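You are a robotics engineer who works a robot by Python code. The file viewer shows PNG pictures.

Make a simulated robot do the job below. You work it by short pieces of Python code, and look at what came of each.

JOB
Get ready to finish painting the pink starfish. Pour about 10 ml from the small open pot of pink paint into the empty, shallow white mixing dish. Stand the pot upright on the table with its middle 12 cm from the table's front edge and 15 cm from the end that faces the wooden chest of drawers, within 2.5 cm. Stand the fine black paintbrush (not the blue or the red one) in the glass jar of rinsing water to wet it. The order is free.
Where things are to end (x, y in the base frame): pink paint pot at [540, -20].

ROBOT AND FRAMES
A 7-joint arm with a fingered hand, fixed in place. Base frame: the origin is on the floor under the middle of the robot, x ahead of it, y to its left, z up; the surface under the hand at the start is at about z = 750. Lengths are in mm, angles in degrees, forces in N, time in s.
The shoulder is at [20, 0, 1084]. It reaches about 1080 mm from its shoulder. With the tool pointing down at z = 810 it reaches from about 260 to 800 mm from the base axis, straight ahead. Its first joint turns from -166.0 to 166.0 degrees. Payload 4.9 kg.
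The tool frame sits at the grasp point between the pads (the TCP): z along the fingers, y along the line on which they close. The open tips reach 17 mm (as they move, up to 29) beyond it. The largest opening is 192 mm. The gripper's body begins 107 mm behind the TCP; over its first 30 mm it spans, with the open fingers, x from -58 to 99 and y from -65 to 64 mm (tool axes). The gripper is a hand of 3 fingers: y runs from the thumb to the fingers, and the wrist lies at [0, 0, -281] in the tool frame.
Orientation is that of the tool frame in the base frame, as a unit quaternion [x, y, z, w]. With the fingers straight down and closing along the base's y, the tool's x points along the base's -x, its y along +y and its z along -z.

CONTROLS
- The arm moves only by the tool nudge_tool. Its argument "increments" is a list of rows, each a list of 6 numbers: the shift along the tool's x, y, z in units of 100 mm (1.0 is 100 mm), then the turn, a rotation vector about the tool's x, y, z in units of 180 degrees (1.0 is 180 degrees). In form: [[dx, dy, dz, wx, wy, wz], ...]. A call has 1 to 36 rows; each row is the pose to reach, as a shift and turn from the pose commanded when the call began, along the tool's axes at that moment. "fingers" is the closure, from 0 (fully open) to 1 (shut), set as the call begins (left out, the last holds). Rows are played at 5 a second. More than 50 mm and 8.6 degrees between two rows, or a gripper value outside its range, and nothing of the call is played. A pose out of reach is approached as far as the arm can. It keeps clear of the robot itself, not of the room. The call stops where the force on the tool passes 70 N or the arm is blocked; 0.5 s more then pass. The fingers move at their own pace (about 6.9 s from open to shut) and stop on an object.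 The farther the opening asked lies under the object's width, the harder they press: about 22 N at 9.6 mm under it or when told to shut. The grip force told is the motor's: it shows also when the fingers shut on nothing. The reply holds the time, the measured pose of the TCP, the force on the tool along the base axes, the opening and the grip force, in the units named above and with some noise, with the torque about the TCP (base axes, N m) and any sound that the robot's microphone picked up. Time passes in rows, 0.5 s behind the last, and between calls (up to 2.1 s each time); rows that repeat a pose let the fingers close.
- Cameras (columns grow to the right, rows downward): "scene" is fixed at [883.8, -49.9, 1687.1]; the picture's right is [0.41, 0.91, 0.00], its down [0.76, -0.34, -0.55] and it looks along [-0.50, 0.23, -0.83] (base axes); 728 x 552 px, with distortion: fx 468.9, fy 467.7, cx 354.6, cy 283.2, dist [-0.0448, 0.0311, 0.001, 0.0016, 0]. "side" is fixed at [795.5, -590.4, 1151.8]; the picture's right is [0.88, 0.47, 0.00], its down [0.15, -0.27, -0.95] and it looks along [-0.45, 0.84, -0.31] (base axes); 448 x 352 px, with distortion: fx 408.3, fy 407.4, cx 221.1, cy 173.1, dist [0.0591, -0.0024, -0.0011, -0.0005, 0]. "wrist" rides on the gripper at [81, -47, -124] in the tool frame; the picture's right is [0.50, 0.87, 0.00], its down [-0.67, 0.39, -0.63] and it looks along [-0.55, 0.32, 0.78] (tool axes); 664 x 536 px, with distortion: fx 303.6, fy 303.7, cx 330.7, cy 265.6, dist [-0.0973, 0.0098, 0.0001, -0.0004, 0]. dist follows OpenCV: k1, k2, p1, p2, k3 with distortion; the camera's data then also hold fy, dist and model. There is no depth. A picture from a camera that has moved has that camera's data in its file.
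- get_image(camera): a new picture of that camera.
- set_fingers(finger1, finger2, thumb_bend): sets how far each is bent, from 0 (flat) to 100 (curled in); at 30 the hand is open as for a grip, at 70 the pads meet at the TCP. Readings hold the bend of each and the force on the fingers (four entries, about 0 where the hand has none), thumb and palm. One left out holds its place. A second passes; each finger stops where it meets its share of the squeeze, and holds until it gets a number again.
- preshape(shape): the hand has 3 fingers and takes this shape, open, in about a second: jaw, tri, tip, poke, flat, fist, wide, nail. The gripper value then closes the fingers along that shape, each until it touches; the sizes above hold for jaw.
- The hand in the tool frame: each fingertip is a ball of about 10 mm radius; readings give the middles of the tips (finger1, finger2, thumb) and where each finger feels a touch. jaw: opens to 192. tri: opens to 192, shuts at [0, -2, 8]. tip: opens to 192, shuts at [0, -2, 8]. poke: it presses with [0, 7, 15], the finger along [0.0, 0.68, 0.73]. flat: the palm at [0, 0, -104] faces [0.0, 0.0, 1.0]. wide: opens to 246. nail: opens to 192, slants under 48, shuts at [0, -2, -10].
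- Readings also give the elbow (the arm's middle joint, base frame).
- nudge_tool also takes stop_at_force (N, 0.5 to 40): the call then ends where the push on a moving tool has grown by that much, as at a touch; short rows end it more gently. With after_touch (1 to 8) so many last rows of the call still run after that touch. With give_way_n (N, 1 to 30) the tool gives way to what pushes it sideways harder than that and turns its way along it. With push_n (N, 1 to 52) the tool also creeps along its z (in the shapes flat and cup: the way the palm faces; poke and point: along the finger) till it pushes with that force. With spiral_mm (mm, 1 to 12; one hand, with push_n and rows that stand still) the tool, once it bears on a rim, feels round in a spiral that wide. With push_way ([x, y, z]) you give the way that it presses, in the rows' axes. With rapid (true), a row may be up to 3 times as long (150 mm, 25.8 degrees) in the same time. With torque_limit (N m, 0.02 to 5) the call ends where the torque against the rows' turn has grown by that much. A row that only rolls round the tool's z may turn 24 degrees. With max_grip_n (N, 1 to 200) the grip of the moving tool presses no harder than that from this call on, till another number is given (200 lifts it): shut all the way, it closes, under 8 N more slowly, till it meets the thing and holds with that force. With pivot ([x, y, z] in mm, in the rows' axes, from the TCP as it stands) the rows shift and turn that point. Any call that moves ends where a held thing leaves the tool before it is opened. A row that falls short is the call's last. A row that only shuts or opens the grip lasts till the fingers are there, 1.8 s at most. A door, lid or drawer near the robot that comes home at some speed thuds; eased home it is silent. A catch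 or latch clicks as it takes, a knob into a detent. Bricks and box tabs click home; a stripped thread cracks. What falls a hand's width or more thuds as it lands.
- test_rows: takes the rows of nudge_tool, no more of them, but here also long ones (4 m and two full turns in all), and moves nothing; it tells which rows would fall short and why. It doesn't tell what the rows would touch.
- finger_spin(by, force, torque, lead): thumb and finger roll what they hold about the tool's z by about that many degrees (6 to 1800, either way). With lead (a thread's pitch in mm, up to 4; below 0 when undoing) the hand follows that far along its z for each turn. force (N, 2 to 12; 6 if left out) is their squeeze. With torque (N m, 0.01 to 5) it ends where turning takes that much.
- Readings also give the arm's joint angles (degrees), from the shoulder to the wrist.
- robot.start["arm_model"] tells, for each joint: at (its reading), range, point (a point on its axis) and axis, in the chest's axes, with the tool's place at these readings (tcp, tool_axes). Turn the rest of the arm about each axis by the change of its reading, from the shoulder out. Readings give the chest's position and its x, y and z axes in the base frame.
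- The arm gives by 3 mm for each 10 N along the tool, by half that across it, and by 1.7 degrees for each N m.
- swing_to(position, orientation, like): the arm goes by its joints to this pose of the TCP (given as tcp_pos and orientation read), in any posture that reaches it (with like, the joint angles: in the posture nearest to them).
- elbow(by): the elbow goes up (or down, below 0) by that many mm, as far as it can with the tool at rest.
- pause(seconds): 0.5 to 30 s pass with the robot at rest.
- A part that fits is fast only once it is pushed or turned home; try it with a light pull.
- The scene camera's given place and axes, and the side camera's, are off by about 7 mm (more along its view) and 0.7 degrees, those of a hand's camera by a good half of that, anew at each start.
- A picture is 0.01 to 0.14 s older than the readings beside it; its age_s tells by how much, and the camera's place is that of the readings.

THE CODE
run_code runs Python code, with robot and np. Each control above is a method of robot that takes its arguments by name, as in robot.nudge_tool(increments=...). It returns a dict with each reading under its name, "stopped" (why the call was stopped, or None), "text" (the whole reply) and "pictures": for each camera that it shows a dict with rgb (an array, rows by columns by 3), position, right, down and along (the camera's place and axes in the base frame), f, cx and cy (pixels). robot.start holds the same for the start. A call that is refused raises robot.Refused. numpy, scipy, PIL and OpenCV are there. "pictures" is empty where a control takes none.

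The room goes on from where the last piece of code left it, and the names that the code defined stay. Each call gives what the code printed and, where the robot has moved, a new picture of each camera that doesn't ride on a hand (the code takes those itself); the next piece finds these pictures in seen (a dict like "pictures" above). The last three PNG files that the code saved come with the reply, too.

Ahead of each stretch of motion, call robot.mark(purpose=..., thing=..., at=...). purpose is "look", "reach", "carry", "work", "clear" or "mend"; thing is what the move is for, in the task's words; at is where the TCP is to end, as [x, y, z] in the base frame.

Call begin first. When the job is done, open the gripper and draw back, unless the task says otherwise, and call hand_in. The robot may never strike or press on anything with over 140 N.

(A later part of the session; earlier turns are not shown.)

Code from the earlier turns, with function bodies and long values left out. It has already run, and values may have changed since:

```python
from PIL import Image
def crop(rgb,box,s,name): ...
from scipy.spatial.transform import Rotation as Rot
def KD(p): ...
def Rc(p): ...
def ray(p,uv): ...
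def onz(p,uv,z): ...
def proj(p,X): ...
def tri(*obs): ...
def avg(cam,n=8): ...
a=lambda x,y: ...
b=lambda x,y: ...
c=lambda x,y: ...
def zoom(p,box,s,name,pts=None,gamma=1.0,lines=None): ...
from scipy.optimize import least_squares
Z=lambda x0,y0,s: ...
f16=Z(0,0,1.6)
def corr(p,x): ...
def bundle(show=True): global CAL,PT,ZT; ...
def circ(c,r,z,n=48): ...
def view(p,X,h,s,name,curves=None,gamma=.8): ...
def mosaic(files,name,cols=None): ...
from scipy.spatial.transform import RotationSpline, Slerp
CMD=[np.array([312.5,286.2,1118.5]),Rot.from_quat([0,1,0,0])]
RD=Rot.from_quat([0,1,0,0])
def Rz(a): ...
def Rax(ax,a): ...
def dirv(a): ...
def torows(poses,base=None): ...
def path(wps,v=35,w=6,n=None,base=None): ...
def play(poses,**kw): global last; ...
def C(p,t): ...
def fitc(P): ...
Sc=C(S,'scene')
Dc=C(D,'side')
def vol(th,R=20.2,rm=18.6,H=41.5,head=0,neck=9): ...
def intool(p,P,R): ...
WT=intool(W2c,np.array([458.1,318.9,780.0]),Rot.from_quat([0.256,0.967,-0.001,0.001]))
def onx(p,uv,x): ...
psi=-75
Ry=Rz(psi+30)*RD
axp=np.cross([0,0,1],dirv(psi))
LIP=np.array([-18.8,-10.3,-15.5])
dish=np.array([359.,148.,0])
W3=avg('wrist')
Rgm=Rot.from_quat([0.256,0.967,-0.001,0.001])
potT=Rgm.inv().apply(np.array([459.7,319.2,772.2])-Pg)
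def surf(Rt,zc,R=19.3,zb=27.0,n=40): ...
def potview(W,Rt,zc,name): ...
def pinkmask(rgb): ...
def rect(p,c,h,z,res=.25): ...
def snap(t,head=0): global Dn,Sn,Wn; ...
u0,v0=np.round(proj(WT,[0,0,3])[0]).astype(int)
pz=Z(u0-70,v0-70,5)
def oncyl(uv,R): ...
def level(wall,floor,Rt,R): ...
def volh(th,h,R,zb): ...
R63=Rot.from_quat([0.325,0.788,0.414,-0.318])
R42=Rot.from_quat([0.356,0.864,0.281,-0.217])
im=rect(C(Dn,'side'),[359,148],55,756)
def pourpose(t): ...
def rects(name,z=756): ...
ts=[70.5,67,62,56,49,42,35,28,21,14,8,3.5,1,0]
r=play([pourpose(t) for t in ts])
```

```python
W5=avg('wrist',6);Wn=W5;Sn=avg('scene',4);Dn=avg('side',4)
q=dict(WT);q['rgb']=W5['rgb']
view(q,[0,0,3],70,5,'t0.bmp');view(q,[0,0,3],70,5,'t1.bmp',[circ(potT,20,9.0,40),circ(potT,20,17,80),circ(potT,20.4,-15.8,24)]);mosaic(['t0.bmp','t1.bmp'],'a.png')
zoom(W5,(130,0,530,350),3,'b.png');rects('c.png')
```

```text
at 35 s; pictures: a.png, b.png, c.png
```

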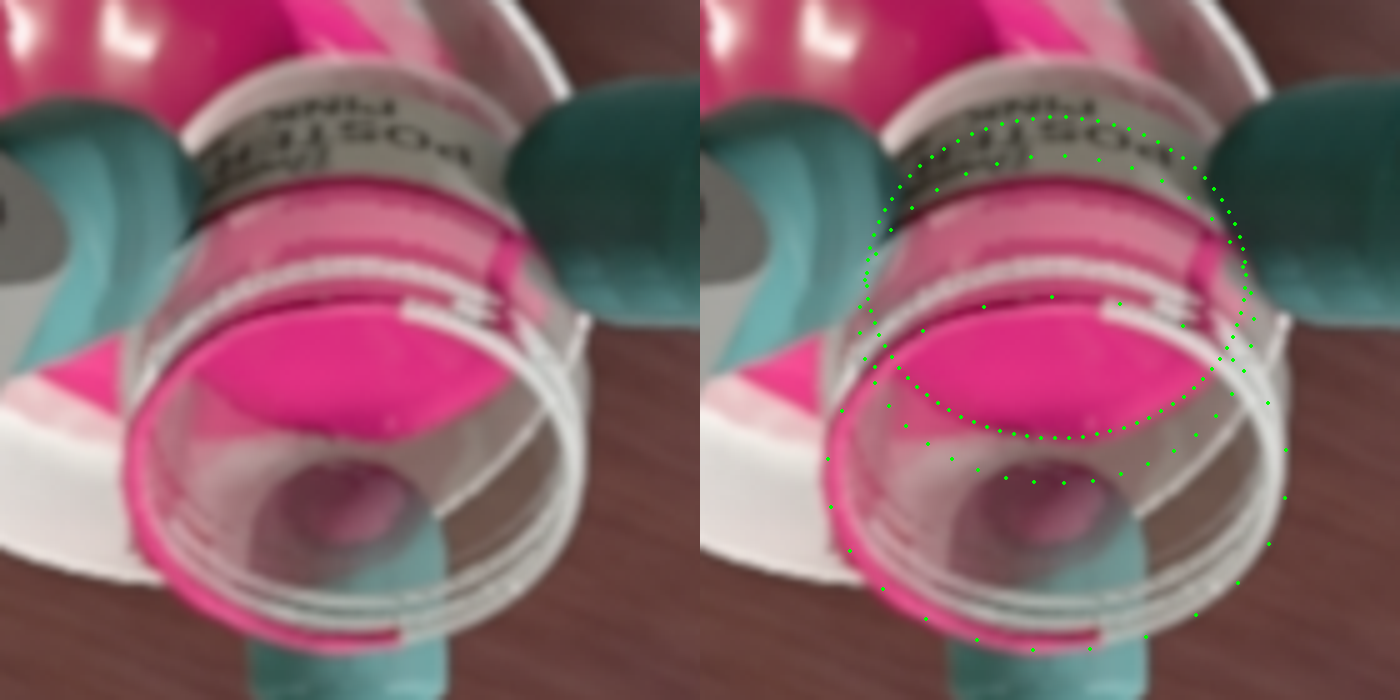

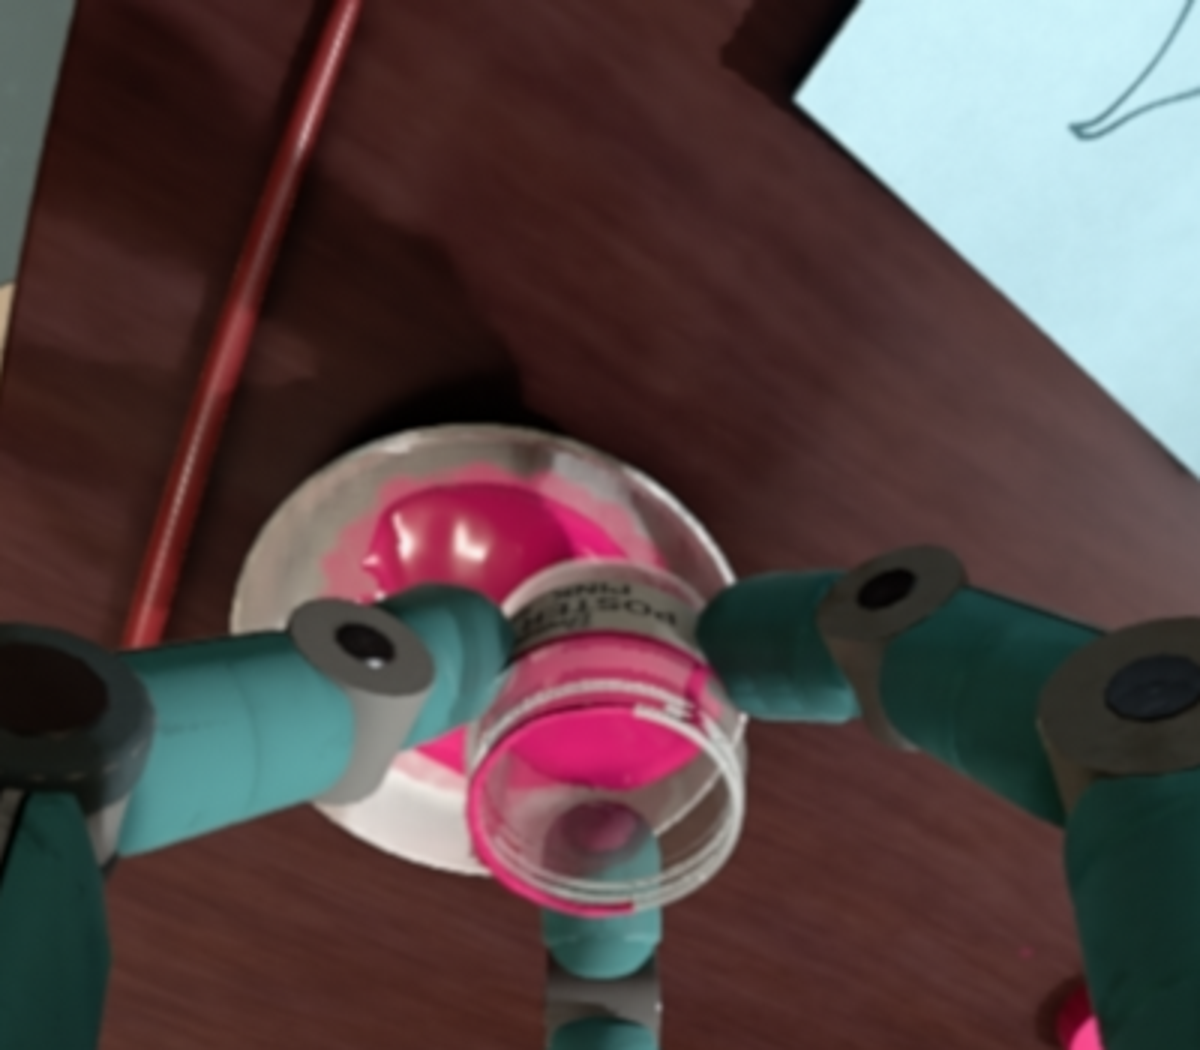

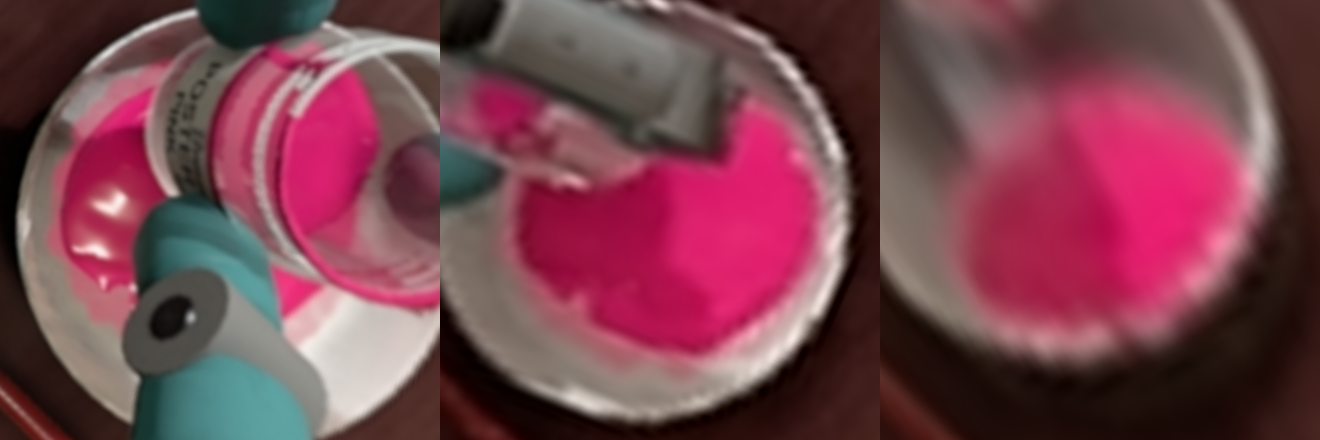

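```python
tp=np.array([540,-20,0])-Ry.apply([potT[0],potT[1],0]);tp[2]=779
robot.mark(purpose='carry',thing='small open pot of pink paint',at=tp.tolist())
r=play(path([([400,125,818],Ry),([515,6,815],Ry),(tp+[0,0,4.5],Ry)],v=22,n=15))
r=play([(tp+[0,0,z],Ry) for z in (3,1.8,.8,0,-.8,-1.6,-2.4)],stop_at_force=2.5)
W6=avg('wrist',4);zoom(W6,(0,0,664,536),1.6,'a.png')
view(C(avg('side',4),'side'),[540,-20,790],50,8,'b.png',[circ([540,-20],22,750.5,24)])
```

```text
time: 38.1
tcp_pos: [538.9, -18.7, 783.6]
orientation: [0.382, 0.924, 0.0, 0.0]
force: [0.0, 0.2, -0.7]
wrist_torque: [-0.01, -0.01, 0.03]
finger_gap: 37.9
finger_force: 12.5
shape: jaw
bend: [63.0, 62.0, 62.0]
finger forces: [10.3, 11.5, 0.1, 0.0, 10.6, 0.0]
fingertips: [[25.2, 12.7, 6.8], [-24.8, 13.4, 7.8], [0.3, -26.0, 6.3]]
touch: [[16.5, 11.9, 7.2], [-18.4, 10.6, 7.1], [1.4, -18.6, 6.7]]
joint angles: [-5.4, 18.0, 26.1, 95.2, 0.1, 40.7, -39.7]
elbow: [227.8, 19.6, 1358.2]
joints allow a turn about the tool's z of: [210.0, -130.0]
chest position: [-0.0, 0.1, 1083.6]
chest axes: [[1.0, 0.0, -0.0001], [0.0, 1.0, 0.0], [0.0001, 0.0, 1.0]]
rows 15 err [0.5 1.2 0.1] 0.08
time: 40.2
tcp_pos: [538.7, -19.2, 777.8]
orientation: [0.382, 0.924, 0.001, 0.001]
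force: [0.3, 1.4, 1.5]
wrist_torque: [-0.05, -0.04, 0.02]
finger_gap: 37.9
finger_force: 11.8
shape: jaw
bend: [63.0, 63.0, 62.0]
finger forces: [10.7, 12.1, 0.0, 0.0, 10.7, 0.0]
fingertips: [[25.2, 12.7, 6.8], [-24.8, 13.4, 7.8], [0.3, -26.0, 6.3]]
touch: [[16.9, 12.0, 6.6], [-17.7, 11.3, 7.8], [1.0, -18.6, 6.5]]
joint angles: [-5.4, 18.2, 26.4, 95.3, 0.0, 40.0, -39.6]
elbow: [231.7, 19.3, 1359.0]
joints allow a turn about the tool's z of: [210.0, -130.0]
chest position: [-0.0, 0.1, 1083.6]
chest axes: [[1.0, 0.0, -0.0001], [0.0, 1.0, 0.0], [0.0001, 0.0, 1.0]]
stopped in row 7: the force on the tool changed by as much as was asked; the commanded pose now lies on the row's line, as far along as the tool got
rows 7 err [0.3 0.7 1.2] 0.18
at 40 s; pictures: scene, side, a.png, b.png
```

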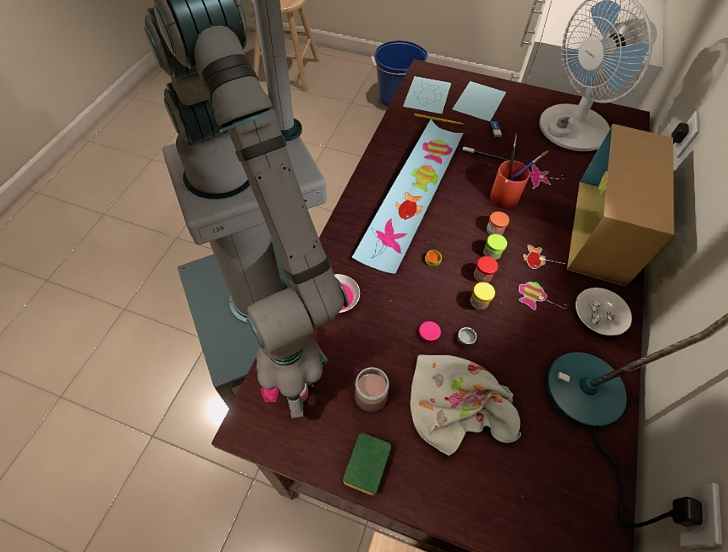

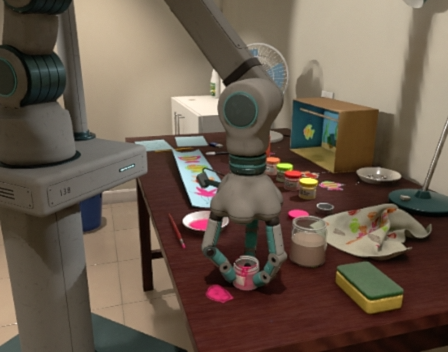

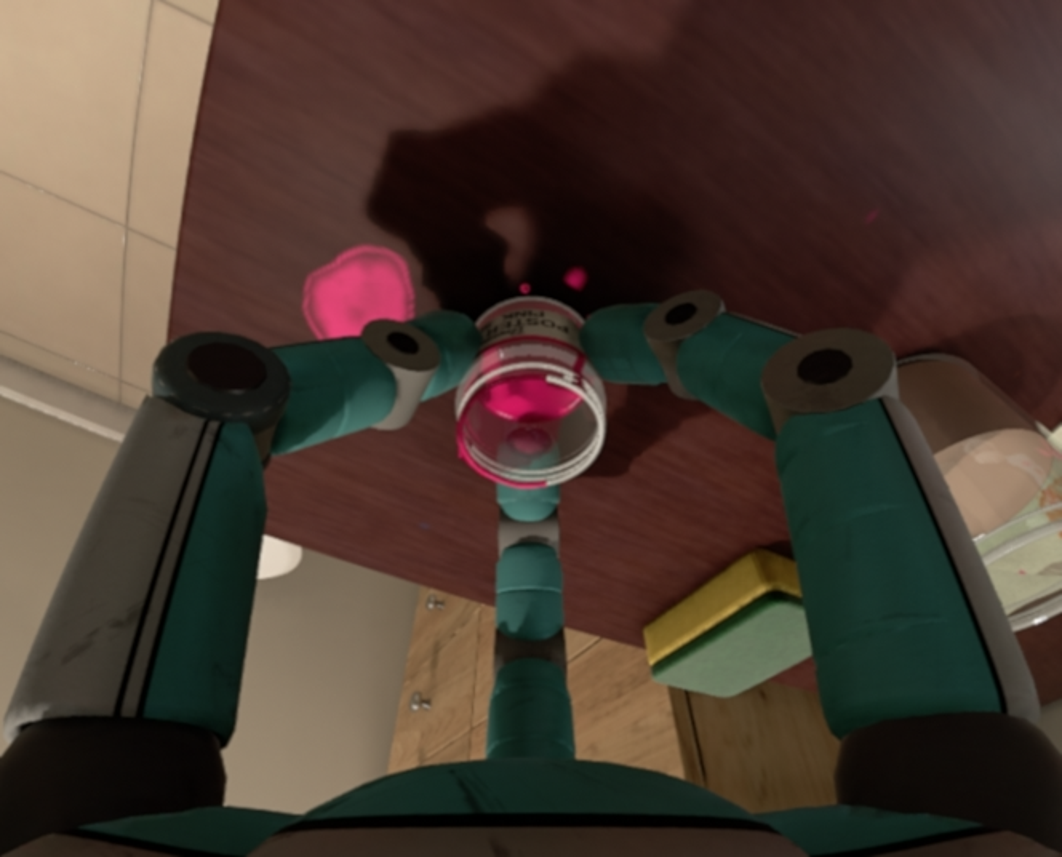

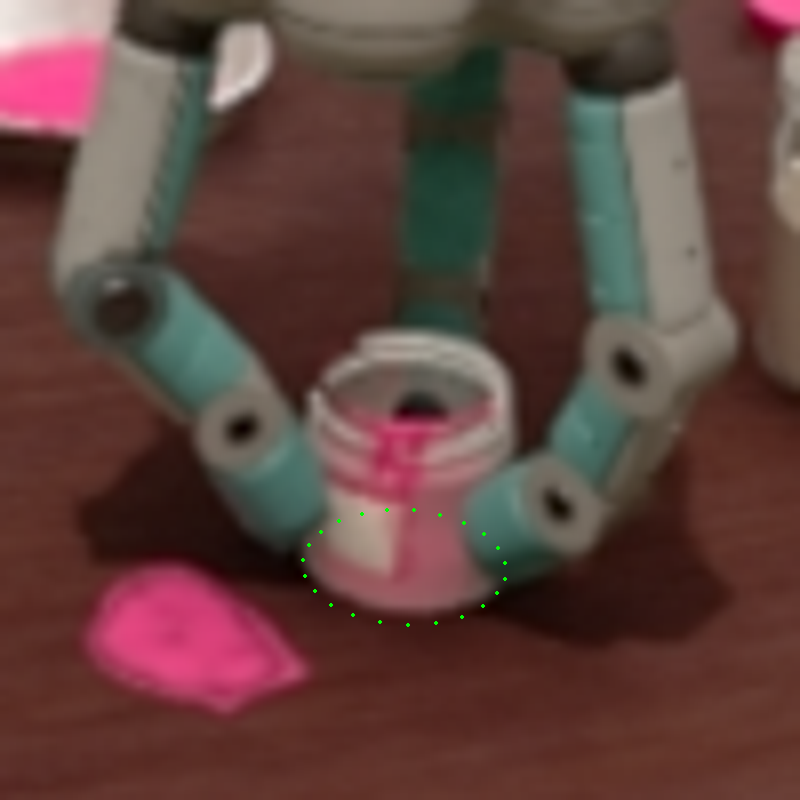

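```python
CMD[0]=np.array([tp[0],tp[1],777.6]);CMD[1]=Ry
sb=Z(470,122,8);db=Z(211,91,8)
def plane(p,uv1,uv2):
    o,v1=ray(p,uv1);_,v2=ray(p,uv2);n=np.cross(v1,v2);return o,n/np.linalg.norm(n)
o1,n1=plane(Sc,sb(370,93),sb(319,450));o2,n2=plane(Dc,db(1006-720,206),db(1057-720,362))
dB=np.cross(n1,n2);dB/=np.linalg.norm(dB);dB*=np.sign(dB[2]);tipB=PT['blacktip'];cup=PT['cuprim']
# tip: on the scene ray, in the side plane
o,v=ray(Sc,sb(370,91));tipB=o+v*((o2-o)@n2)/(v@n2)
print(dB.round(3).tolist(),tipB,np.degrees(np.arccos(dB[2])))
for z in (847.5,754): q=tipB+dB*(z-tipB[2])/dB[2];print(q,np.linalg.norm(q[:2]-cup[:2]),np.linalg.norm(q-tipB))
print('PIP at pot',onx(WT,f16(227,369),14))
view(C(W3,'wrist'),[240,700,850],60,7,'a.png',[circ(cup,39,750.5,24),circ(cup,39,847.5,24)])
view(Sc,[240,700,870],36,10,'t0.bmp');view(Dc,[240,700,870],36,10,'t1.bmp',[[tipB]]);mosaic(['t0.bmp','t1.bmp'],'b.png')
```

```text
[-0.438, 0.171, 0.883] [192.4 709.2 912.7] 28.008873250716793
[224.7 696.6 847.5] 31.252297206702895 73.81724882051485
[271.  678.5 754. ] 18.55366863788297 179.7212704413546
PIP at pot [ 14.  -65.6 -53.3]
at 40 s; pictures: a.png, b.png
```

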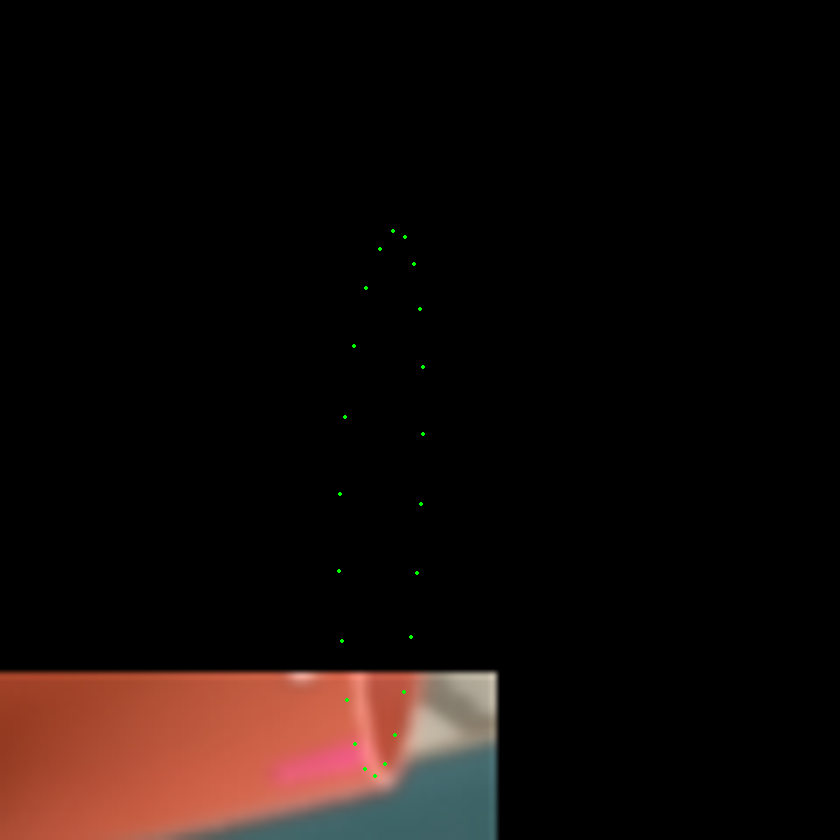

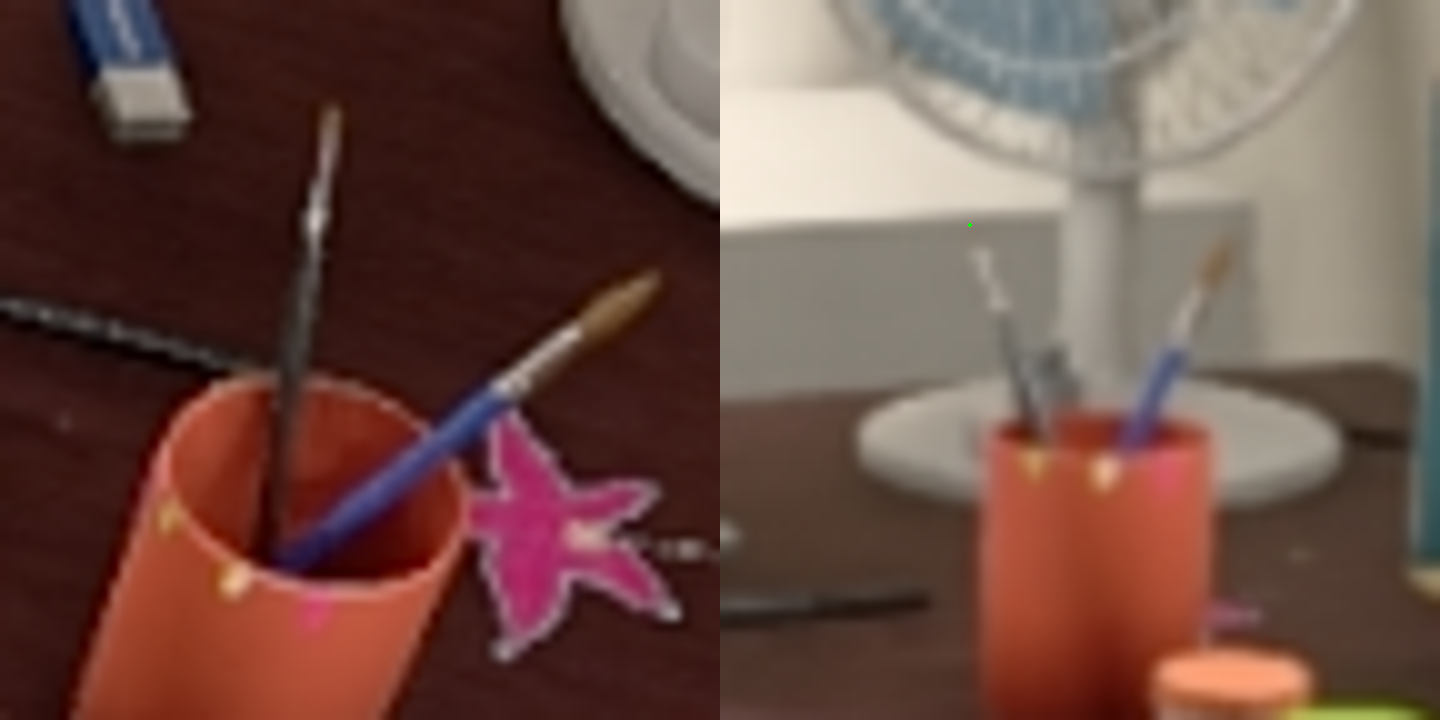

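```python
FANG={'f1':30,'f2':150,'th':-90}
def fchain(r):
    I=lambda *v:np.interp(r,[10,26,45,106],v)
    return np.array([[r,7.5],[I(29,41,56.4,101.4),I(-15,-18.8,-19.7,-22)],[I(58,66,76.5,84.6),I(-48,-53,-56,-62)],[50,-120]])
def handpts(r,chain=None):
    ch=fchain(r) if chain is None else chain;rad=[10,13,17,14];out=[]
    for a_ in FANG.values():
        for i in range(3):
            for s in np.linspace(0,1,8):
                q=ch[i]*(1-s)+ch[i+1]*s;out.append([*(dirv(a_)*q[0]+[0,0,q[1]]),rad[i]*(1-s)+rad[i+1]*s])
    out+=[[0,0,-150,62],[85,-49,-130,25],[0,0,-220,42],[0,0,-281,60]]
    return np.array(out)
def d_tube(P,c,ri,ro,z0,z1):
    rr=np.linalg.norm(P[:,:2]-c[:2],axis=1);dr=np.maximum(0,np.maximum(ri-rr,rr-ro));dz=np.maximum(0,np.maximum(z0-P[:,2],P[:,2]-z1));return np.hypot(dr,dz)
def d_seg(P,A,B):
    t=np.clip((P-A)@(B-A)/((B-A)@(B-A)),0,1);return np.linalg.norm(P-A-t[:,None]*(B-A),axis=1)
def frame(d,z,bang):
    # rotation that puts tool direction at angle bang along d, tool z along z
    z=np.array(z,float);z=z-d*(d@z);z/=np.linalg.norm(z)
    return Rot.from_matrix(np.c_[d,np.cross(z,d),z])*Rz(-bang)
LONE={0:-90,180:-90,60:150,-120:150,120:30,-60:30}
def cupgrasp(al,bang,s):
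    e1=np.cross(dB,[0,0,1]);e1/=np.linalg.norm(e1);e1*=np.sign(e1[1]);e2=np.cross(dB,e1);e2*=-np.sign(e2[2])
    R=frame(dB,np.cos(np.radians(al))*e1+np.sin(np.radians(al))*e2,bang)
    return tipB-dB*s-R.apply(dirv(LONE[bang])*4.3+[0,0,8]),R
blueA=PT['bluetip'];blueB=np.array([243,655,754.])
for bang in (60,-120):
  for al in (0,15,30,45,60,75,90):
    P,R=cupgrasp(al,bang,40);o=[]
    for r_ in (14,24):
        H=handpts(r_);X=P+R.apply(H[:,:3]);o+=[(d_tube(X,cup,36,39.5,750,848)-H[:,3]).min(),(d_seg(X,blueA,blueB)-H[:,3]-4).min()]
    print(bang,al,np.array(o),'low',round((X[:,2]-H[:,3]).min()),'cam',X[-3],'wrist',X[-1])
AM=robot.start['arm_model']
def fk(q):
    R=Rot.identity();t=np.zeros(3);pts=[]
    for i in range(7):
        p=np.array(AM['point'][i]);Ri=Rax(AM['axis'][i],q[i]-AM['at'][i]);pts.append(R.apply(p)+t)
        t=R.apply(p-Ri.apply(p))+t;R=R*Ri
    c0=np.array([0,0.2,1083.6]);return R.apply(AM['tcp'])+t+c0,R*RD,np.array(pts)+c0
def ik(P,R,q0):
    q0=np.array(q0,float)
    def f(q):
        p,r,_=fk(q);return np.r_[p-P,300*(r*R.inv()).as_rotvec(),.02*(q-q0)]
    return least_squares(f,q0).x
def iktrack(poses,q0=None):
    q=np.array(q0 if q0 is not None else last['joint angles']);Q=[]
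    for P,R in poses: q=ik(P,R,q);Q.append(q)
    return np.array(Q)
for bang in LONE:
    P,R=cupgrasp(30,bang,40);print(bang,round(np.degrees((R*Ry.inv()).magnitude())),'cam',P+R.apply([81,-47,-124]),iktrack(path([([400,400,950],Slerp([0,1],Rot.concatenate([Ry,R]))(.5)),(P,R)],n=12))[-1])
```

```text
60 0 [ 2.4 41.6  1.9 38.6] low 793 cam [ 75.5 606.6 829.3] wrist [101.3 434.5 875.3]
60 15 [ 0.1 40.1  0.2 35. ] low 801 cam [ 99.8 573.7 847.7] wrist [166.2 418.6 910.5]
60 30 [-3.2 37.1 -2.9 32.1] low 810 cam [131.6 549.6 868.2] wrist [234.  422.  943.5]
60 45 [-6.8 31.3 -7.4 27.4] low 818 cam [168.8 535.9 889.2] wrist [300.1 444.5 971.9]
60 60 [ -9.   21.8 -10.5  19. ] low 827 cam [208.7 533.5 909.5] wrist [360.1 484.6 993.9]
60 75 [ -8.1   7.9 -10.    5.8] low 834 cam [248.8 542.6 927.6] wrist [ 409.9  539.6 1007.9]
60 90 [ -6.  -10.1  -7.2 -11.8] low 839 cam [286.1 562.7 942.2] wrist [ 446.   605.6 1013.1]
-120 0 [ -8.9  33.2 -10.1  26.1] low 817 cam [244.  540.9 925.4] wrist [108.4 431.7 879.4]
-120 15 [-7.7 30.1 -8.9 23.2] low 835 cam [281.8 559.6 940.5] wrist [173.8 418.  914.4]
-120 30 [-5.7 25.7 -6.6 19.9] low 840 cam [314.8 588.1 951.4] wrist [241.6 423.6 947. ]
-120 45 [-3.1 19.9 -4.6 15. ] low 843 cam [340.6 624.3 957.1] wrist [307.3 448.2 974.8]
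-120 60 [-2.2 12.4 -3.9  8.6] low 844 cam [357.5 665.9 957.5] wrist [366.4 490.2 995.9]
-120 75 [-3.4  3.4 -4.6  0.5] low 843 cam [364.3 709.9 952.3] wrist [ 414.7  546.6 1009. ]
-120 90 [-5.2 -6.9 -6.8 -9.4] low 839 cam [360.6 753.5 942.1] wrist [ 449.2  613.6 1013.1]
0 78 cam [149.  580.4 962.5] [-57.2  20.2  43.5  80.7 128.6  50.7 -86.9]
180 169 cam [296.2 568.9 854.2] [ -65.6 -140.4  189.6   66.7  -72.4  -30.8  -52.7]
60 87 cam [135.2 556.2 868.3] [ -58.1   11.2   60.2   69.9  127.4   48.3 -144. ]
-120 145 cam [310.1 593.1 948.4] [-57.1  28.6  28.1  90.7 130.2  52.7  30.3]
120 123 cam [220.3 552.8 819.4] [ -58.7   -7.1   97.    38.2  116.7   40.9 -188.4]
-60 103 cam [225.  596.5 997.3] [-57.7  24.8  35.2  87.1 130.7  52.2 -29.7]
at 40 s; pictures: none, as the robot has not moved
```

```python
robot.mark(purpose='clear',thing='small open pot of pink paint',at=[tp[0],tp[1],830])
r=play([tuple(CMD)]*2+path([([tp[0],tp[1],830],Ry)],n=6),fingers=0.68)
def heading(P):
    x,y=P[0]-20,P[1];return np.degrees(np.arctan2(y,x)-np.arcsin(68.3/np.hypot(x,y)))
def inplane(P,pitch,roll):
    # pitch 0: down, 90: level and outward
    return Rz(heading(P))*Rax([0,-1,0],pitch)*RD*Rz(roll)
def pr(P,R):
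    z=Rz(-heading(P)).apply(R.apply([0,0,1]));p=np.degrees(np.arctan2(z[0],-z[2]))
    x=(inplane(P,p,0).inv()*R).apply([1,0,0]);return p,np.degrees(np.arctan2(x[1],x[0]))
def planepath(wps,R1,n,u0=0,u1=1,base=None):
    P0_,R0_=base or CMD
    ps=[q[0] for q in path([(w,R0_) for w in wps],n=n,base=(P0_,R0_))]
    A=np.array(pr(P0_,R0_));B=np.array(pr(ps[-1],R1));B[1]=A[1]+(B[1]-A[1]+180)%360-180
    e0=(inplane(P0_,*A).inv()*R0_).as_rotvec();e1=(inplane(ps[-1],*B).inv()*R1).as_rotvec()
    out=[]
    for i,P in enumerate(ps):
        u=np.clip(((i+1)/n-u0)/(u1-u0),0,1);s=u*u*(3-2*u)
        out.append((P,inplane(P,*(A*(1-s)+B*s))*Rot.from_rotvec(e0*(1-s)**4+e1*s**4)))
    return out
Pb,Rb=cupgrasp(-1,-60,36);pre=Pb-Rb.apply([0,0,65]);print(Pb,pre,pr(pre,Rb),pr(*CMD))
ps=planepath([[500,100,885],[380,330,915],[225,540,895],pre],Rb,27,u0=.05)
print(iktrack(ps)[::3]);H=handpts(40);print([int(((P+R.apply(H[:,:3]))[:,2]-H[:,3]).min()) for P,R in ps])
print(robot.test_rows(increments=torows(ps+[(Pb,Rb),(Pb+125*dB,Rb)]))['text'])
print(np.linalg.norm(np.diff([p[0] for p in ps],axis=0),axis=1))
```

```text
time: 43.3
tcp_pos: [538.9, -18.1, 831.6]
orientation: [0.382, 0.924, 0.001, 0.001]
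force: [-0.4, 0.3, -0.5]
wrist_torque: [0.0, 0.02, 0.0]
finger_gap: 62.6
finger_force: 0.1
shape: jaw
bend: [57.0, 57.0, 57.0]
finger forces: [0.0, 0.0, 0.0, 0.1, 0.0, 0.0]
fingertips: [[35.8, 19.9, 6.8], [-35.7, 20.1, 7.6], [0.2, -40.6, 7.4]]
joint angles: [-5.4, 13.5, 24.1, 96.6, 0.0, 45.7, -39.7]
elbow: [202.0, 13.7, 1380.7]
joints allow a turn about the tool's z of: [210.0, -130.0]
chest position: [-0.0, 0.1, 1083.6]
chest axes: [[1.0, 0.0, -0.0001], [0.0, 1.0, 0.0], [0.0001, 0.0, 1.0]]
rows 8 err [0.5 1.8 1.6] 0.18
[201.6 697.1 878.8] [177.  636.9 878.3] (np.float64(90.46998745228976), np.float64(-148.04637278130807)) (np.float64(0.0), np.float64(35.237516053474494))
[[  -5.4   13.7   24.2   96.5   -0.    45.6  -39.6]
 [ -10.2    8.4   24.3  101.    -1.1   43.8  -32.9]
 [ -22.9   -3.9   25.4  111.9   -5.9   36.1  -10.4]
 [ -38.2  -18.8   32.1  123.1  -22.    22.5   31.5]
 [ -51.   -55.2   69.4  119.1  -54.    15.6   90.4]
 [ -61.8 -109.3  107.5  123.6  -73.8   15.6  136.3]
 [ -69.9 -169.   117.1  162.9  -91.8   14.1  178. ]
 [ -76.7 -205.3   96.6  209.   -98.9   13.   205.2]
 [ -79.2 -209.9   68.4  235.7 -105.3   12.   224.7]]
[812, 815, 822, 832, 845, 856, 863, 866, 869, 871, 873, 874, 875, 875, 876, 878, 877, 868, 850, 835, 822, 811, 801, 793, 789, 787, 787]
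would fall short: row 16, 17, 18, 19, 20, 21, 22, 23, 24, 25, 26, 27, 28, 29 (row 16: joint 2, 3, 7 at its end (1 is at the shoulder); short by 6.0 mm and 2.0 degrees; no clear posture reaches the last pose from here; it does with the tool turned by [7.0, -3.0, 13.0] degrees about the base axes)
fingertips at the last pose, as now bent (base frame): [[182.0, 712.0, 1010.0], [148.0, 726.0, 950.0], [118.0, 738.0, 1012.0]]
[ 5.9 14.4 24.  32.  35.6 35.3 35.8 36.5 37.  37.2 37.2 36.9 36.3 36.2
 36.6 36.9 36.9 36.8 36.6 36.2 35.5 31.3 23.3 13.8  5.6  0.8]
at 43 s; pictures: scene, side
```

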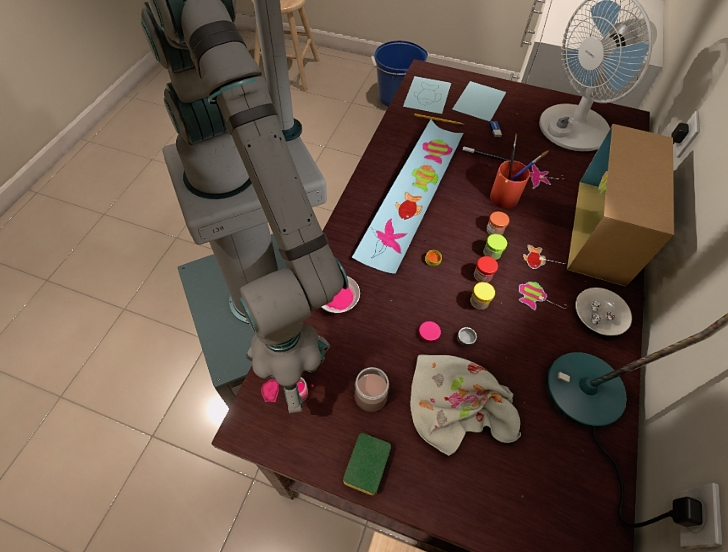

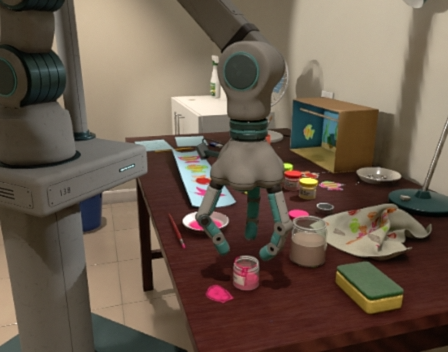

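```python
def heading(P):
    x,y=P[0]-20,P[1];return np.degrees(np.arctan2(y,x)+np.arcsin(68.3/np.hypot(x,y)))
CMD[0]=np.array([538.6,-19.2,830.6])
Pb,Rb=cupgrasp(-3,180,36);pre=Pb-Rb.apply([0,0,65]);print(Pb,pre,pr(pre,Rb),pr(*CMD))
ps=planepath([[515,110,890],[400,350,920],[230,555,900],pre],Rb,27,u0=.05)
print(iktrack(ps+[(Pb,Rb),(Pb+125*dB,Rb)]));H=handpts(40);print([int(((P+R.apply(H[:,:3]))[:,2]-H[:,3]).min()) for P,R in ps])
print(robot.test_rows(increments=torows(ps+[(Pb,Rb),(Pb+125*dB,Rb)]))['text'])
print('cam',[ (P+R.apply([85,-49,-130])).round() for P,R in ps[14::3]+[(Pb,Rb)]])
for r_ in (14,24,30,40):
    H=handpts(r_);X=Pb+Rb.apply(H[:,:3]);print(r_,(d_tube(X,cup,36,39.5,750,848)-H[:,3]).min(),(d_seg(X,blueA,blueB)-H[:,3]-4).min())
jar=PT['jarrim'];print([int((d_tube(P+R.apply(H[:,:3]),jar,0,34,750,829)-H[:,3]).min()) for P,R in ps[:10]])
```

```text
[201.4 697.3 878.7] [175.  637.9 877.1] (np.float64(91.46700421195364), np.float64(-27.420065160326526)) (np.float64(0.0), np.float64(50.44239151194052))
[[  -5.5   13.7   24.1   96.5   -0.    45.7  -39.6]
 [  -6.1   13.2   24.1   96.8   -0.    45.8  -39.7]
 [  -7.5   11.7   24.    97.9   -0.    45.3  -40.5]
 [  -9.9    9.2   23.9   99.8   -0.    44.3  -41.9]
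 [ -13.2    5.9   23.8  102.3   -0.    42.9  -43.9]
 [ -17.     2.3   23.9  105.2   -0.    40.7  -46.3]
 [ -20.9   -1.    24.2  108.2   -0.    37.3  -49.2]
 [ -24.9   -4.4   24.7  111.4   -0.    33.   -52.6]
 [ -29.    -7.8   25.4  114.8   -0.    28.1  -56.2]
 [ -33.3  -11.2   26.2  118.2   -0.1   22.6  -60. ]
 [ -37.7  -14.2   27.2  121.5   -0.5   16.5  -63.9]
 [ -42.   -16.7   28.5  124.6   -1.7    9.7  -66.9]
 [ -46.2  -23.1   36.4  124.9   -9.8    2.8  -63.2]
 [ -49.8  -44.8   64.   114.9  -20.1    1.7  -57.8]
 [ -53.4  -66.3   86.3  109.1  -27.9    1.8  -54.7]
 [ -57.   -89.4  104.   109.2  -35.2    2.3  -52. ]
 [ -60.6 -115.3  116.8  117.2  -43.2    2.9  -48.7]
 [ -63.8 -143.7  123.4  134.3  -52.2    3.4  -44. ]
 [ -67.1 -170.1  122.8  156.6  -61.     4.3  -39.4]
 [ -70.5 -189.2  116.   178.   -68.1    5.9  -36. ]
 [ -73.9 -200.7  105.7  195.8  -74.2    7.9  -33.3]
 [ -76.9 -207.    93.7  210.7  -80.4    9.8  -30.1]
 [ -79.  -209.2   81.   223.2  -87.1   11.6  -26. ]
 [ -80.3 -209.    69.9  232.7  -94.    13.1  -21.2]
 [ -81.  -208.    62.   238.9  -99.8   14.4  -16.8]
 [ -81.2 -207.    57.5  242.2 -103.6   15.3  -13.9]
 [ -81.2 -206.6   56.1  243.1 -104.9   15.7  -13. ]
 [ -79.1 -218.2   55.3  254.8 -104.3   13.5  -13.6]
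 [ -89.7 -238.9   80.1  243.4  -81.3   23.9  -38.1]]
[813, 816, 823, 834, 848, 860, 868, 874, 879, 884, 886, 886, 885, 883, 880, 876, 870, 858, 847, 836, 825, 815, 803, 794, 788, 785, 785]
would fall short: row 16, 17, 18, 19, 20, 21, 22, 23, 24, 25, 26, 27, 28, 29 (row 16: joint 3 at its end (1 is at the shoulder); short by 15.0 mm and 3.0 degrees; another posture of the arm reaches the last pose)
fingertips at the last pose, as now bent (base frame): [[149.0, 726.0, 949.0], [118.0, 738.0, 1011.0], [181.0, 710.0, 1009.0]]
cam [array([315., 230., 936.]), array([287., 302., 900.]), array([246., 388., 867.]), array([209., 468., 834.]), array([199., 487., 822.]), array([225., 546., 823.])]
14 5.253335833479365 44.607084286580864
24 4.21489672111721 41.88536143029
30 4.172704284422771 40.96545644781988
40 4.501517606439933 40.70750140496486
[72, 71, 68, 63, 46, 45, 55, 74, 95, 115]
at 43 s; pictures: scene, side
```

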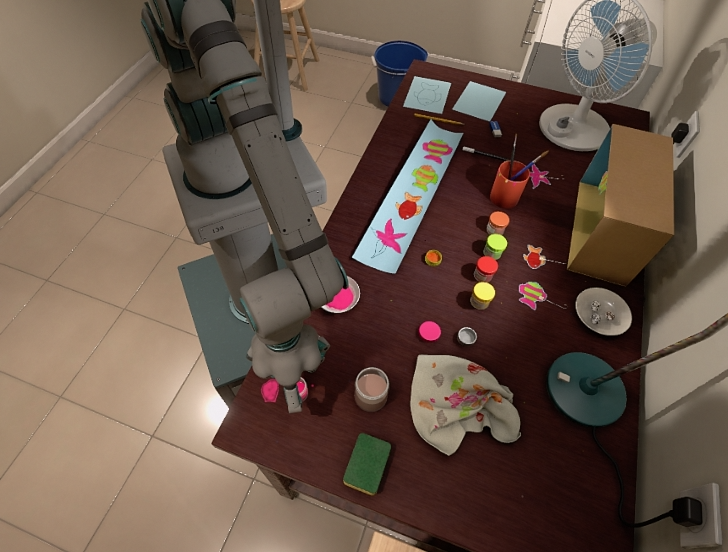

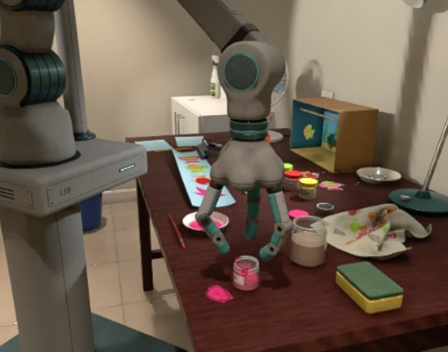

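```python
def planepath(wps,R1,n,u0=0,u1=1,base=None,k0=.3,k1=.65):
    P0_,R0_=base or CMD
    ps=[q[0] for q in path([(w,R0_) for w in wps],n=n,base=(P0_,R0_))]
    A=np.array(pr(P0_,R0_));B=np.array(pr(ps[-1],R1));B[1]=A[1]+(B[1]-A[1]+180)%360-180
    e0=(inplane(P0_,*A).inv()*R0_).as_rotvec();e1=(inplane(ps[-1],*B).inv()*R1).as_rotvec()
    out=[];sm=lambda u:np.clip(u,0,1)**2*(3-2*np.clip(u,0,1))
    for i,P in enumerate(ps):
        s=sm(((i+1)/n-u0)/(u1-u0))
        out.append((P,inplane(P,*(A*(1-s)+B*s))*Rot.from_rotvec(e0*(1-sm(s/k0))+e1*sm((s-k1)/(1-k1)))))
    return out
RNG=np.array(AM['range'])
def ik(P,R,q0):
    q0=np.clip(np.array(q0,float),RNG[:,0]+.1,RNG[:,1]-.1)
    def f(q):
        p,r,_=fk(q);return np.r_[p-P,300*(r*R.inv()).as_rotvec(),.15*(q-q0)]
    return least_squares(f,q0,bounds=(RNG[:,0],RNG[:,1])).x
wp=[[515,110,890],[400,350,920],[230,555,900],pre]
for n in (26,27,28,34):
    ps=planepath(wp,Rb,n,u0=.05)
    print(n,robot.test_rows(increments=torows(ps+[(Pb,Rb),(Pb+125*dB,Rb)]))['text'].split('\n')[0])
pf=planepath(wp,Rb,135,u0=.05);print(robot.test_rows(increments=torows(pf[10:55:10]+pf[55:80]+pf[85::12]))['text'].split('\n')[0])
ps=planepath(wp,Rb,27,u0=.05);Q=iktrack(ps+[(Pb,Rb),(Pb+125*dB,Rb)]);print(Q[9:])
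print([round(np.degrees((ps[i][1].inv()*ps[i+1][1]).magnitude()),1) for i in range(26)])
```

```text
26 would fall short: row 23, 24, 25, 26, 27, 28 (row 23: the arm would meet the robot's body; short by 22.0 mm and 3.0 degrees; another posture of the arm reaches the last pose)
27 would fall short: row 24, 25, 26, 27, 28, 29 (row 24: the arm would meet the robot's body; short by 25.0 mm and 4.0 degrees; another posture of the arm reaches the last pose)
28 would fall short: row 24, 25, 26, 27, 28, 29, 30 (row 24: the arm would meet the robot's body; short by 5.0 mm and 1.0 degrees; another posture of the arm reaches the last pose)
34 would fall short: row 30, 31, 32, 33, 34, 35, 36 (row 30: the arm would meet the robot's body; short by 9.0 mm and 1.0 degrees; another posture of the arm reaches the last pose)
would fall short: row 34, 35 (row 34: the arm would meet the robot's body; short by 33.0 mm and 4.0 degrees; no clear posture reaches the last pose from here; it does with the tool turned by [7.0, -3.0, -13.0] degrees about the base axes)
[[ -33.3  -11.2   26.2  118.3   -0.    22.5  -60.2]
 [ -37.6  -14.2   27.2  121.5   -0.    16.4  -64.3]
 [ -41.9  -16.7   28.5  124.5   -0.1    9.6  -68.6]
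 [ -46.   -18.6   30.   127.    -1.1    2.   -72.1]
 [ -49.9  -19.5   32.1  128.6   -1.    -6.   -76.8]
 [ -53.8  -19.6   34.5  129.4   -0.3  -14.5  -82. ]
 [ -57.7  -19.    37.4  129.5   -0.1  -23.4  -86.6]
 [ -61.5  -17.5   40.7  128.6    0.1  -32.4  -91.2]
 [ -66.6  -14.9   43.5  126.4    4.1  -39.9  -98. ]
 [ -72.6  -11.4   45.7  123.    10.5  -46.6 -105.5]
 [ -78.5   -6.8   47.6  118.4   16.8  -52.9 -111.9]
 [ -83.5   -1.6   49.2  112.9   21.9  -58.7 -116.8]
 [ -87.5    4.2   50.4  106.7   25.3  -63.8 -120.3]
 [ -90.2    9.9   51.3  100.6   27.1  -68.  -122.7]
 [ -91.8   14.6   51.9   95.6   27.9  -71.4 -124.3]
 [ -92.6   17.8   52.2   92.3   28.   -73.8 -125.3]
 [ -92.9   19.5   52.5   90.6   27.8  -75.5 -125.8]
 [ -92.9   19.9   52.6   90.2   27.8  -76.1 -125.9]
 [ -89.3   26.1   48.9   81.7   24.8  -70.1 -127.5]
 [ -95.5   13.7   42.9   88.4   34.   -61.4 -136.7]]
[np.float64(0.7), np.float64(2.4), np.float64(4.1), np.float64(5.7), np.float64(6.9), np.float64(7.6), np.float64(8.3), np.float64(8.8), np.float64(9.3), np.float64(9.6), np.float64(9.7), np.float64(9.7), np.float64(9.6), np.float64(9.4), np.float64(9.2), np.float64(8.8), np.float64(7.7), np.float64(6.7), np.float64(6.1), np.float64(5.5), np.float64(4.8), np.float64(4.1), np.float64(3.4), np.float64(2.5), np.float64(1.6), np.float64(0.5)]
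at 43 s; pictures: scene, side
```

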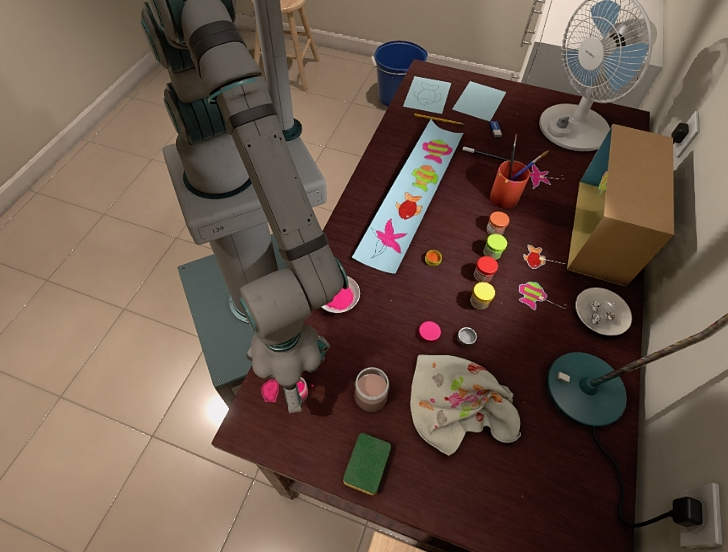

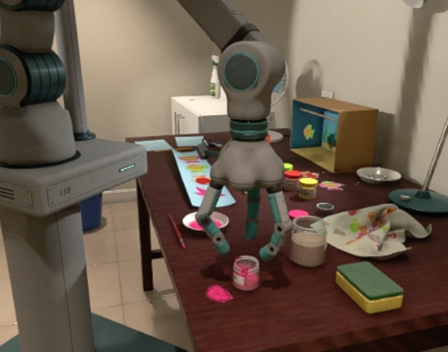

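```python
print('post',onz(Sc,(284,130),905))
def cupgrasp(al,bang,s,be=0):
    e1=np.cross(dB,[0,0,1]);e1/=np.linalg.norm(e1);e1*=np.sign(e1[1]);e2=np.cross(dB,e1);e2*=-np.sign(e2[2])
    z=np.cos(np.radians(al))*e1+np.sin(np.radians(al))*e2
    R=frame(dB,z,bang)
    if be: R=Rax(np.cross(z,-dB),be)*R
    return tipB-dB*s-R.apply(dirv(LONE[bang])*4.3+[0,0,8]),R
for al,bang,be in [(10,180,6),(15,180,6),(20,180,6),(25,180,8),(45,0,6),(55,0,6),(45,-120,6)]:
    P,R=cupgrasp(al,bang,35,be);pre=P-R.apply([0,0,65]);o=[]
    for r_ in (14,30):
        H=handpts(r_);X=np.vstack([P+R.apply(H[:,:3]-[0,0,k]) for k in (0,10,20,30)]);rr=np.tile(H[:,3],4);o+=[(d_tube(X,cup,36,39.5,750,848)-rr).min(),(d_seg(X,blueA,blueB)-rr-4).min()]
    ps=planepath([[515,110,890],[400,350,920],pre-R.apply([0,0,70])+[35,0,15],pre],R,32,u0=.05)
    print(al,bang,np.array(o),iktrack(ps[::2]+[ps[-1],(P,R),(P+115*dB,R)])[-3:].round().tolist(),robot.test_rows(increments=torows(ps+[(P,R),(P+115*dB,R)]))['text'].split('\n')[0])
```

```text
post [-58.6 185.1 905. ]
10 180 [ 6.2 43.9  4.2 37.2] [[-86.0, 9.0, 49.0, 102.0, 13.0, -60.0, -123.0], [-84.0, 18.0, 46.0, 91.0, 12.0, -55.0, -123.0], [-91.0, 8.0, 39.0, 96.0, 22.0, -45.0, -132.0]] would fall short: row 34 (row 34: the arm would meet the robot's body; short by 14.0 mm and 0.0 degrees; another posture of the arm reaches the last pose)
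15 180 [ 5.5 43.4  3.5 35.7] [[-82.0, 6.0, 49.0, 104.0, 3.0, -57.0, -119.0], [-82.0, 16.0, 46.0, 93.0, 3.0, -53.0, -119.0], [-88.0, 5.0, 40.0, 98.0, 13.0, -41.0, -126.0]] every row is in reach
20 180 [ 4.7 42.9  2.7 34.2] [[-78.0, 5.0, 48.0, 105.0, -7.0, -54.0, -114.0], [-79.0, 15.0, 46.0, 94.0, -6.0, -50.0, -114.0], [-86.0, 4.0, 40.0, 99.0, 3.0, -38.0, -119.0]] every row is in reach
25 180 [ 4.8 42.2  2.  32.9] [[-75.0, 3.0, 45.0, 107.0, -16.0, -48.0, -110.0], [-76.0, 14.0, 44.0, 96.0, -15.0, -45.0, -110.0], [-83.0, 3.0, 38.0, 100.0, -7.0, -33.0, -112.0]] every row is in reach
45 0 [ 8.5 25.7  6.2 16.4] [[-54.0, -1.0, 65.0, 64.0, 89.0, 47.0, -50.0], [-59.0, 9.0, 63.0, 55.0, 92.0, 43.0, -50.0], [-66.0, -1.0, 57.0, 63.0, 86.0, 38.0, -37.0]] every row is in reach
55 0 [ 9.7 21.1  7.1 12.8] [[-53.0, 18.0, 38.0, 71.0, 79.0, 54.0, -45.0], [-58.0, 25.0, 37.0, 65.0, 82.0, 51.0, -44.0], [-64.0, 15.0, 33.0, 71.0, 77.0, 47.0, -32.0]] every row is in reach
45 -120 [ 8.5 25.7  6.2 16.4] [[-57.0, 17.0, 26.0, 109.0, -66.0, -50.0, -144.0], [-63.0, 25.0, 26.0, 101.0, -60.0, -48.0, -145.0], [-68.0, 15.0, 22.0, 106.0, -63.0, -40.0, -135.0]] every row is in reach
at 43 s; pictures: scene, side
```

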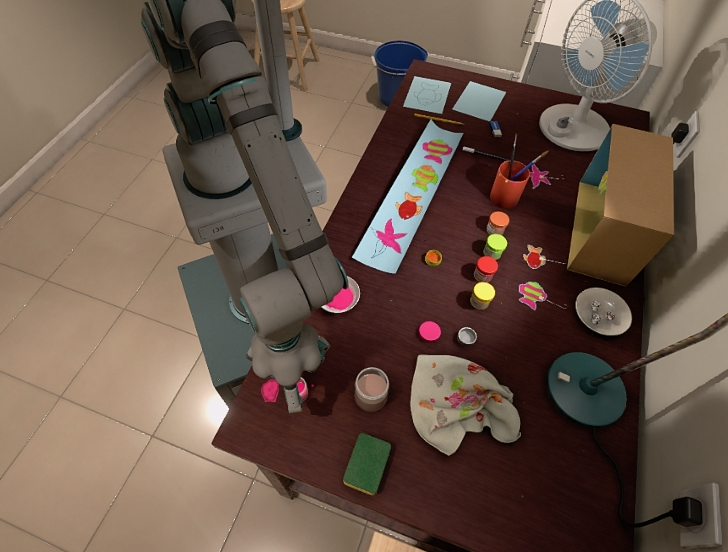

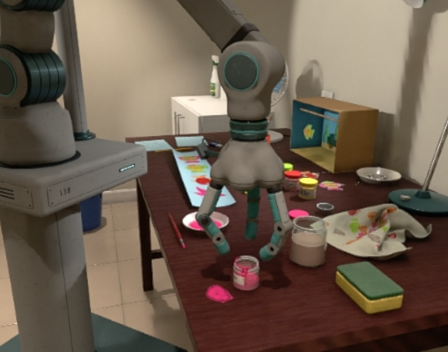

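```python
def sweep(wps,R1,n,u0=0,u1=1,base=None):
    P0_,R0_=base or CMD
    ps=[q[0] for q in path([(w,R0_) for w in wps],n=n,base=(P0_,R0_))];f=Slerp([0,1],Rot.concatenate([R0_,R1]))
    sm=lambda u:np.clip(u,0,1)**2*(3-2*np.clip(u,0,1))
    return [(P,f(sm(((i+1)/n-u0)/(u1-u0)))) for i,P in enumerate(ps)]
Pb,Rb=cupgrasp(50,0,36,5);pre=Pb-Rb.apply([0,0,60]);print(Pb,pre,Rb.apply([0,0,1]).round(2).tolist())
ps=sweep([[505,70,895],[380,340,955],pre-Rb.apply([0,0,75])+[8,0,-5],pre],Rb,27,u0=.05)
print(iktrack(ps[::2]));H=handpts(40);print([int(((P+R.apply(H[:,:3]))[:,2]-H[:,3]).min()) for P,R in ps])
print([int((d_tube(P+R.apply(H[:,:3]),jar,0,34,750,829)-H[:,3]).min()) for P,R in ps[:10]])
print([int((d_tube(P+R.apply(H[:,:3]),cup,0,40,750,848)-H[:,3]).min()) for P,R in ps[-8:]],[int((d_seg(P+R.apply(H[:,:3]),blueA,blueB)-H[:,3]).min()) for P,R in ps[-4:]])
print(robot.test_rows(increments=torows(ps+[(Pb,Rb),(Pb+125*dB,Rb)]))['text'])
```

```text
[214.4 698.6 885.7] [235.9 649.  911.8] [-0.36, 0.83, -0.44]
[[ -5.5  13.7  24.1  96.5  -0.   45.7 -39.5]
 [ -6.8  12.1  23.6  97.3   1.   47.2 -38.9]
 [-10.2   8.5  22.   98.8   4.4  51.6 -37.4]
 [-14.9   5.4  20.7 100.1   9.5  55.5 -35.4]
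 [-19.6   3.2  19.7 100.9  16.1  58.4 -33.8]
 [-24.2   1.7  19.1 101.3  23.7  60.  -32.6]
 [-28.6   1.4  19.1 101.2  32.3  60.2 -32.4]
 [-32.9   2.4  19.9 100.4  41.7  58.9 -33.8]
 [-37.2   4.8  21.1  98.4  51.6  56.9 -36.6]
 [-41.8   8.4  22.5  95.3  61.8  54.9 -40.1]
 [-46.6  12.7  24.   91.2  71.6  52.9 -44.1]
 [-50.9  17.6  25.4  86.7  80.4  51.2 -48.5]
 [-52.9  21.2  26.9  83.6  86.6  51.  -52.9]
 [-53.   22.   27.4  83.   88.4  51.5 -54.4]]
[813, 817, 826, 840, 858, 873, 883, 893, 902, 909, 916, 920, 923, 924, 924, 922, 920, 917, 914, 911, 907, 903, 894, 884, 878, 875, 875]
[72, 72, 71, 70, 68, 65, 69, 82, 102, 127]
[142, 109, 79, 54, 37, 30, 27, 27] [77, 63, 57, 57]
every row is in reach
fingertips at the last pose, as now bent (base frame): [[157.0, 744.0, 1029.0], [190.0, 727.0, 970.0], [125.0, 705.0, 981.0]]
at 43 s; pictures: scene, side
```

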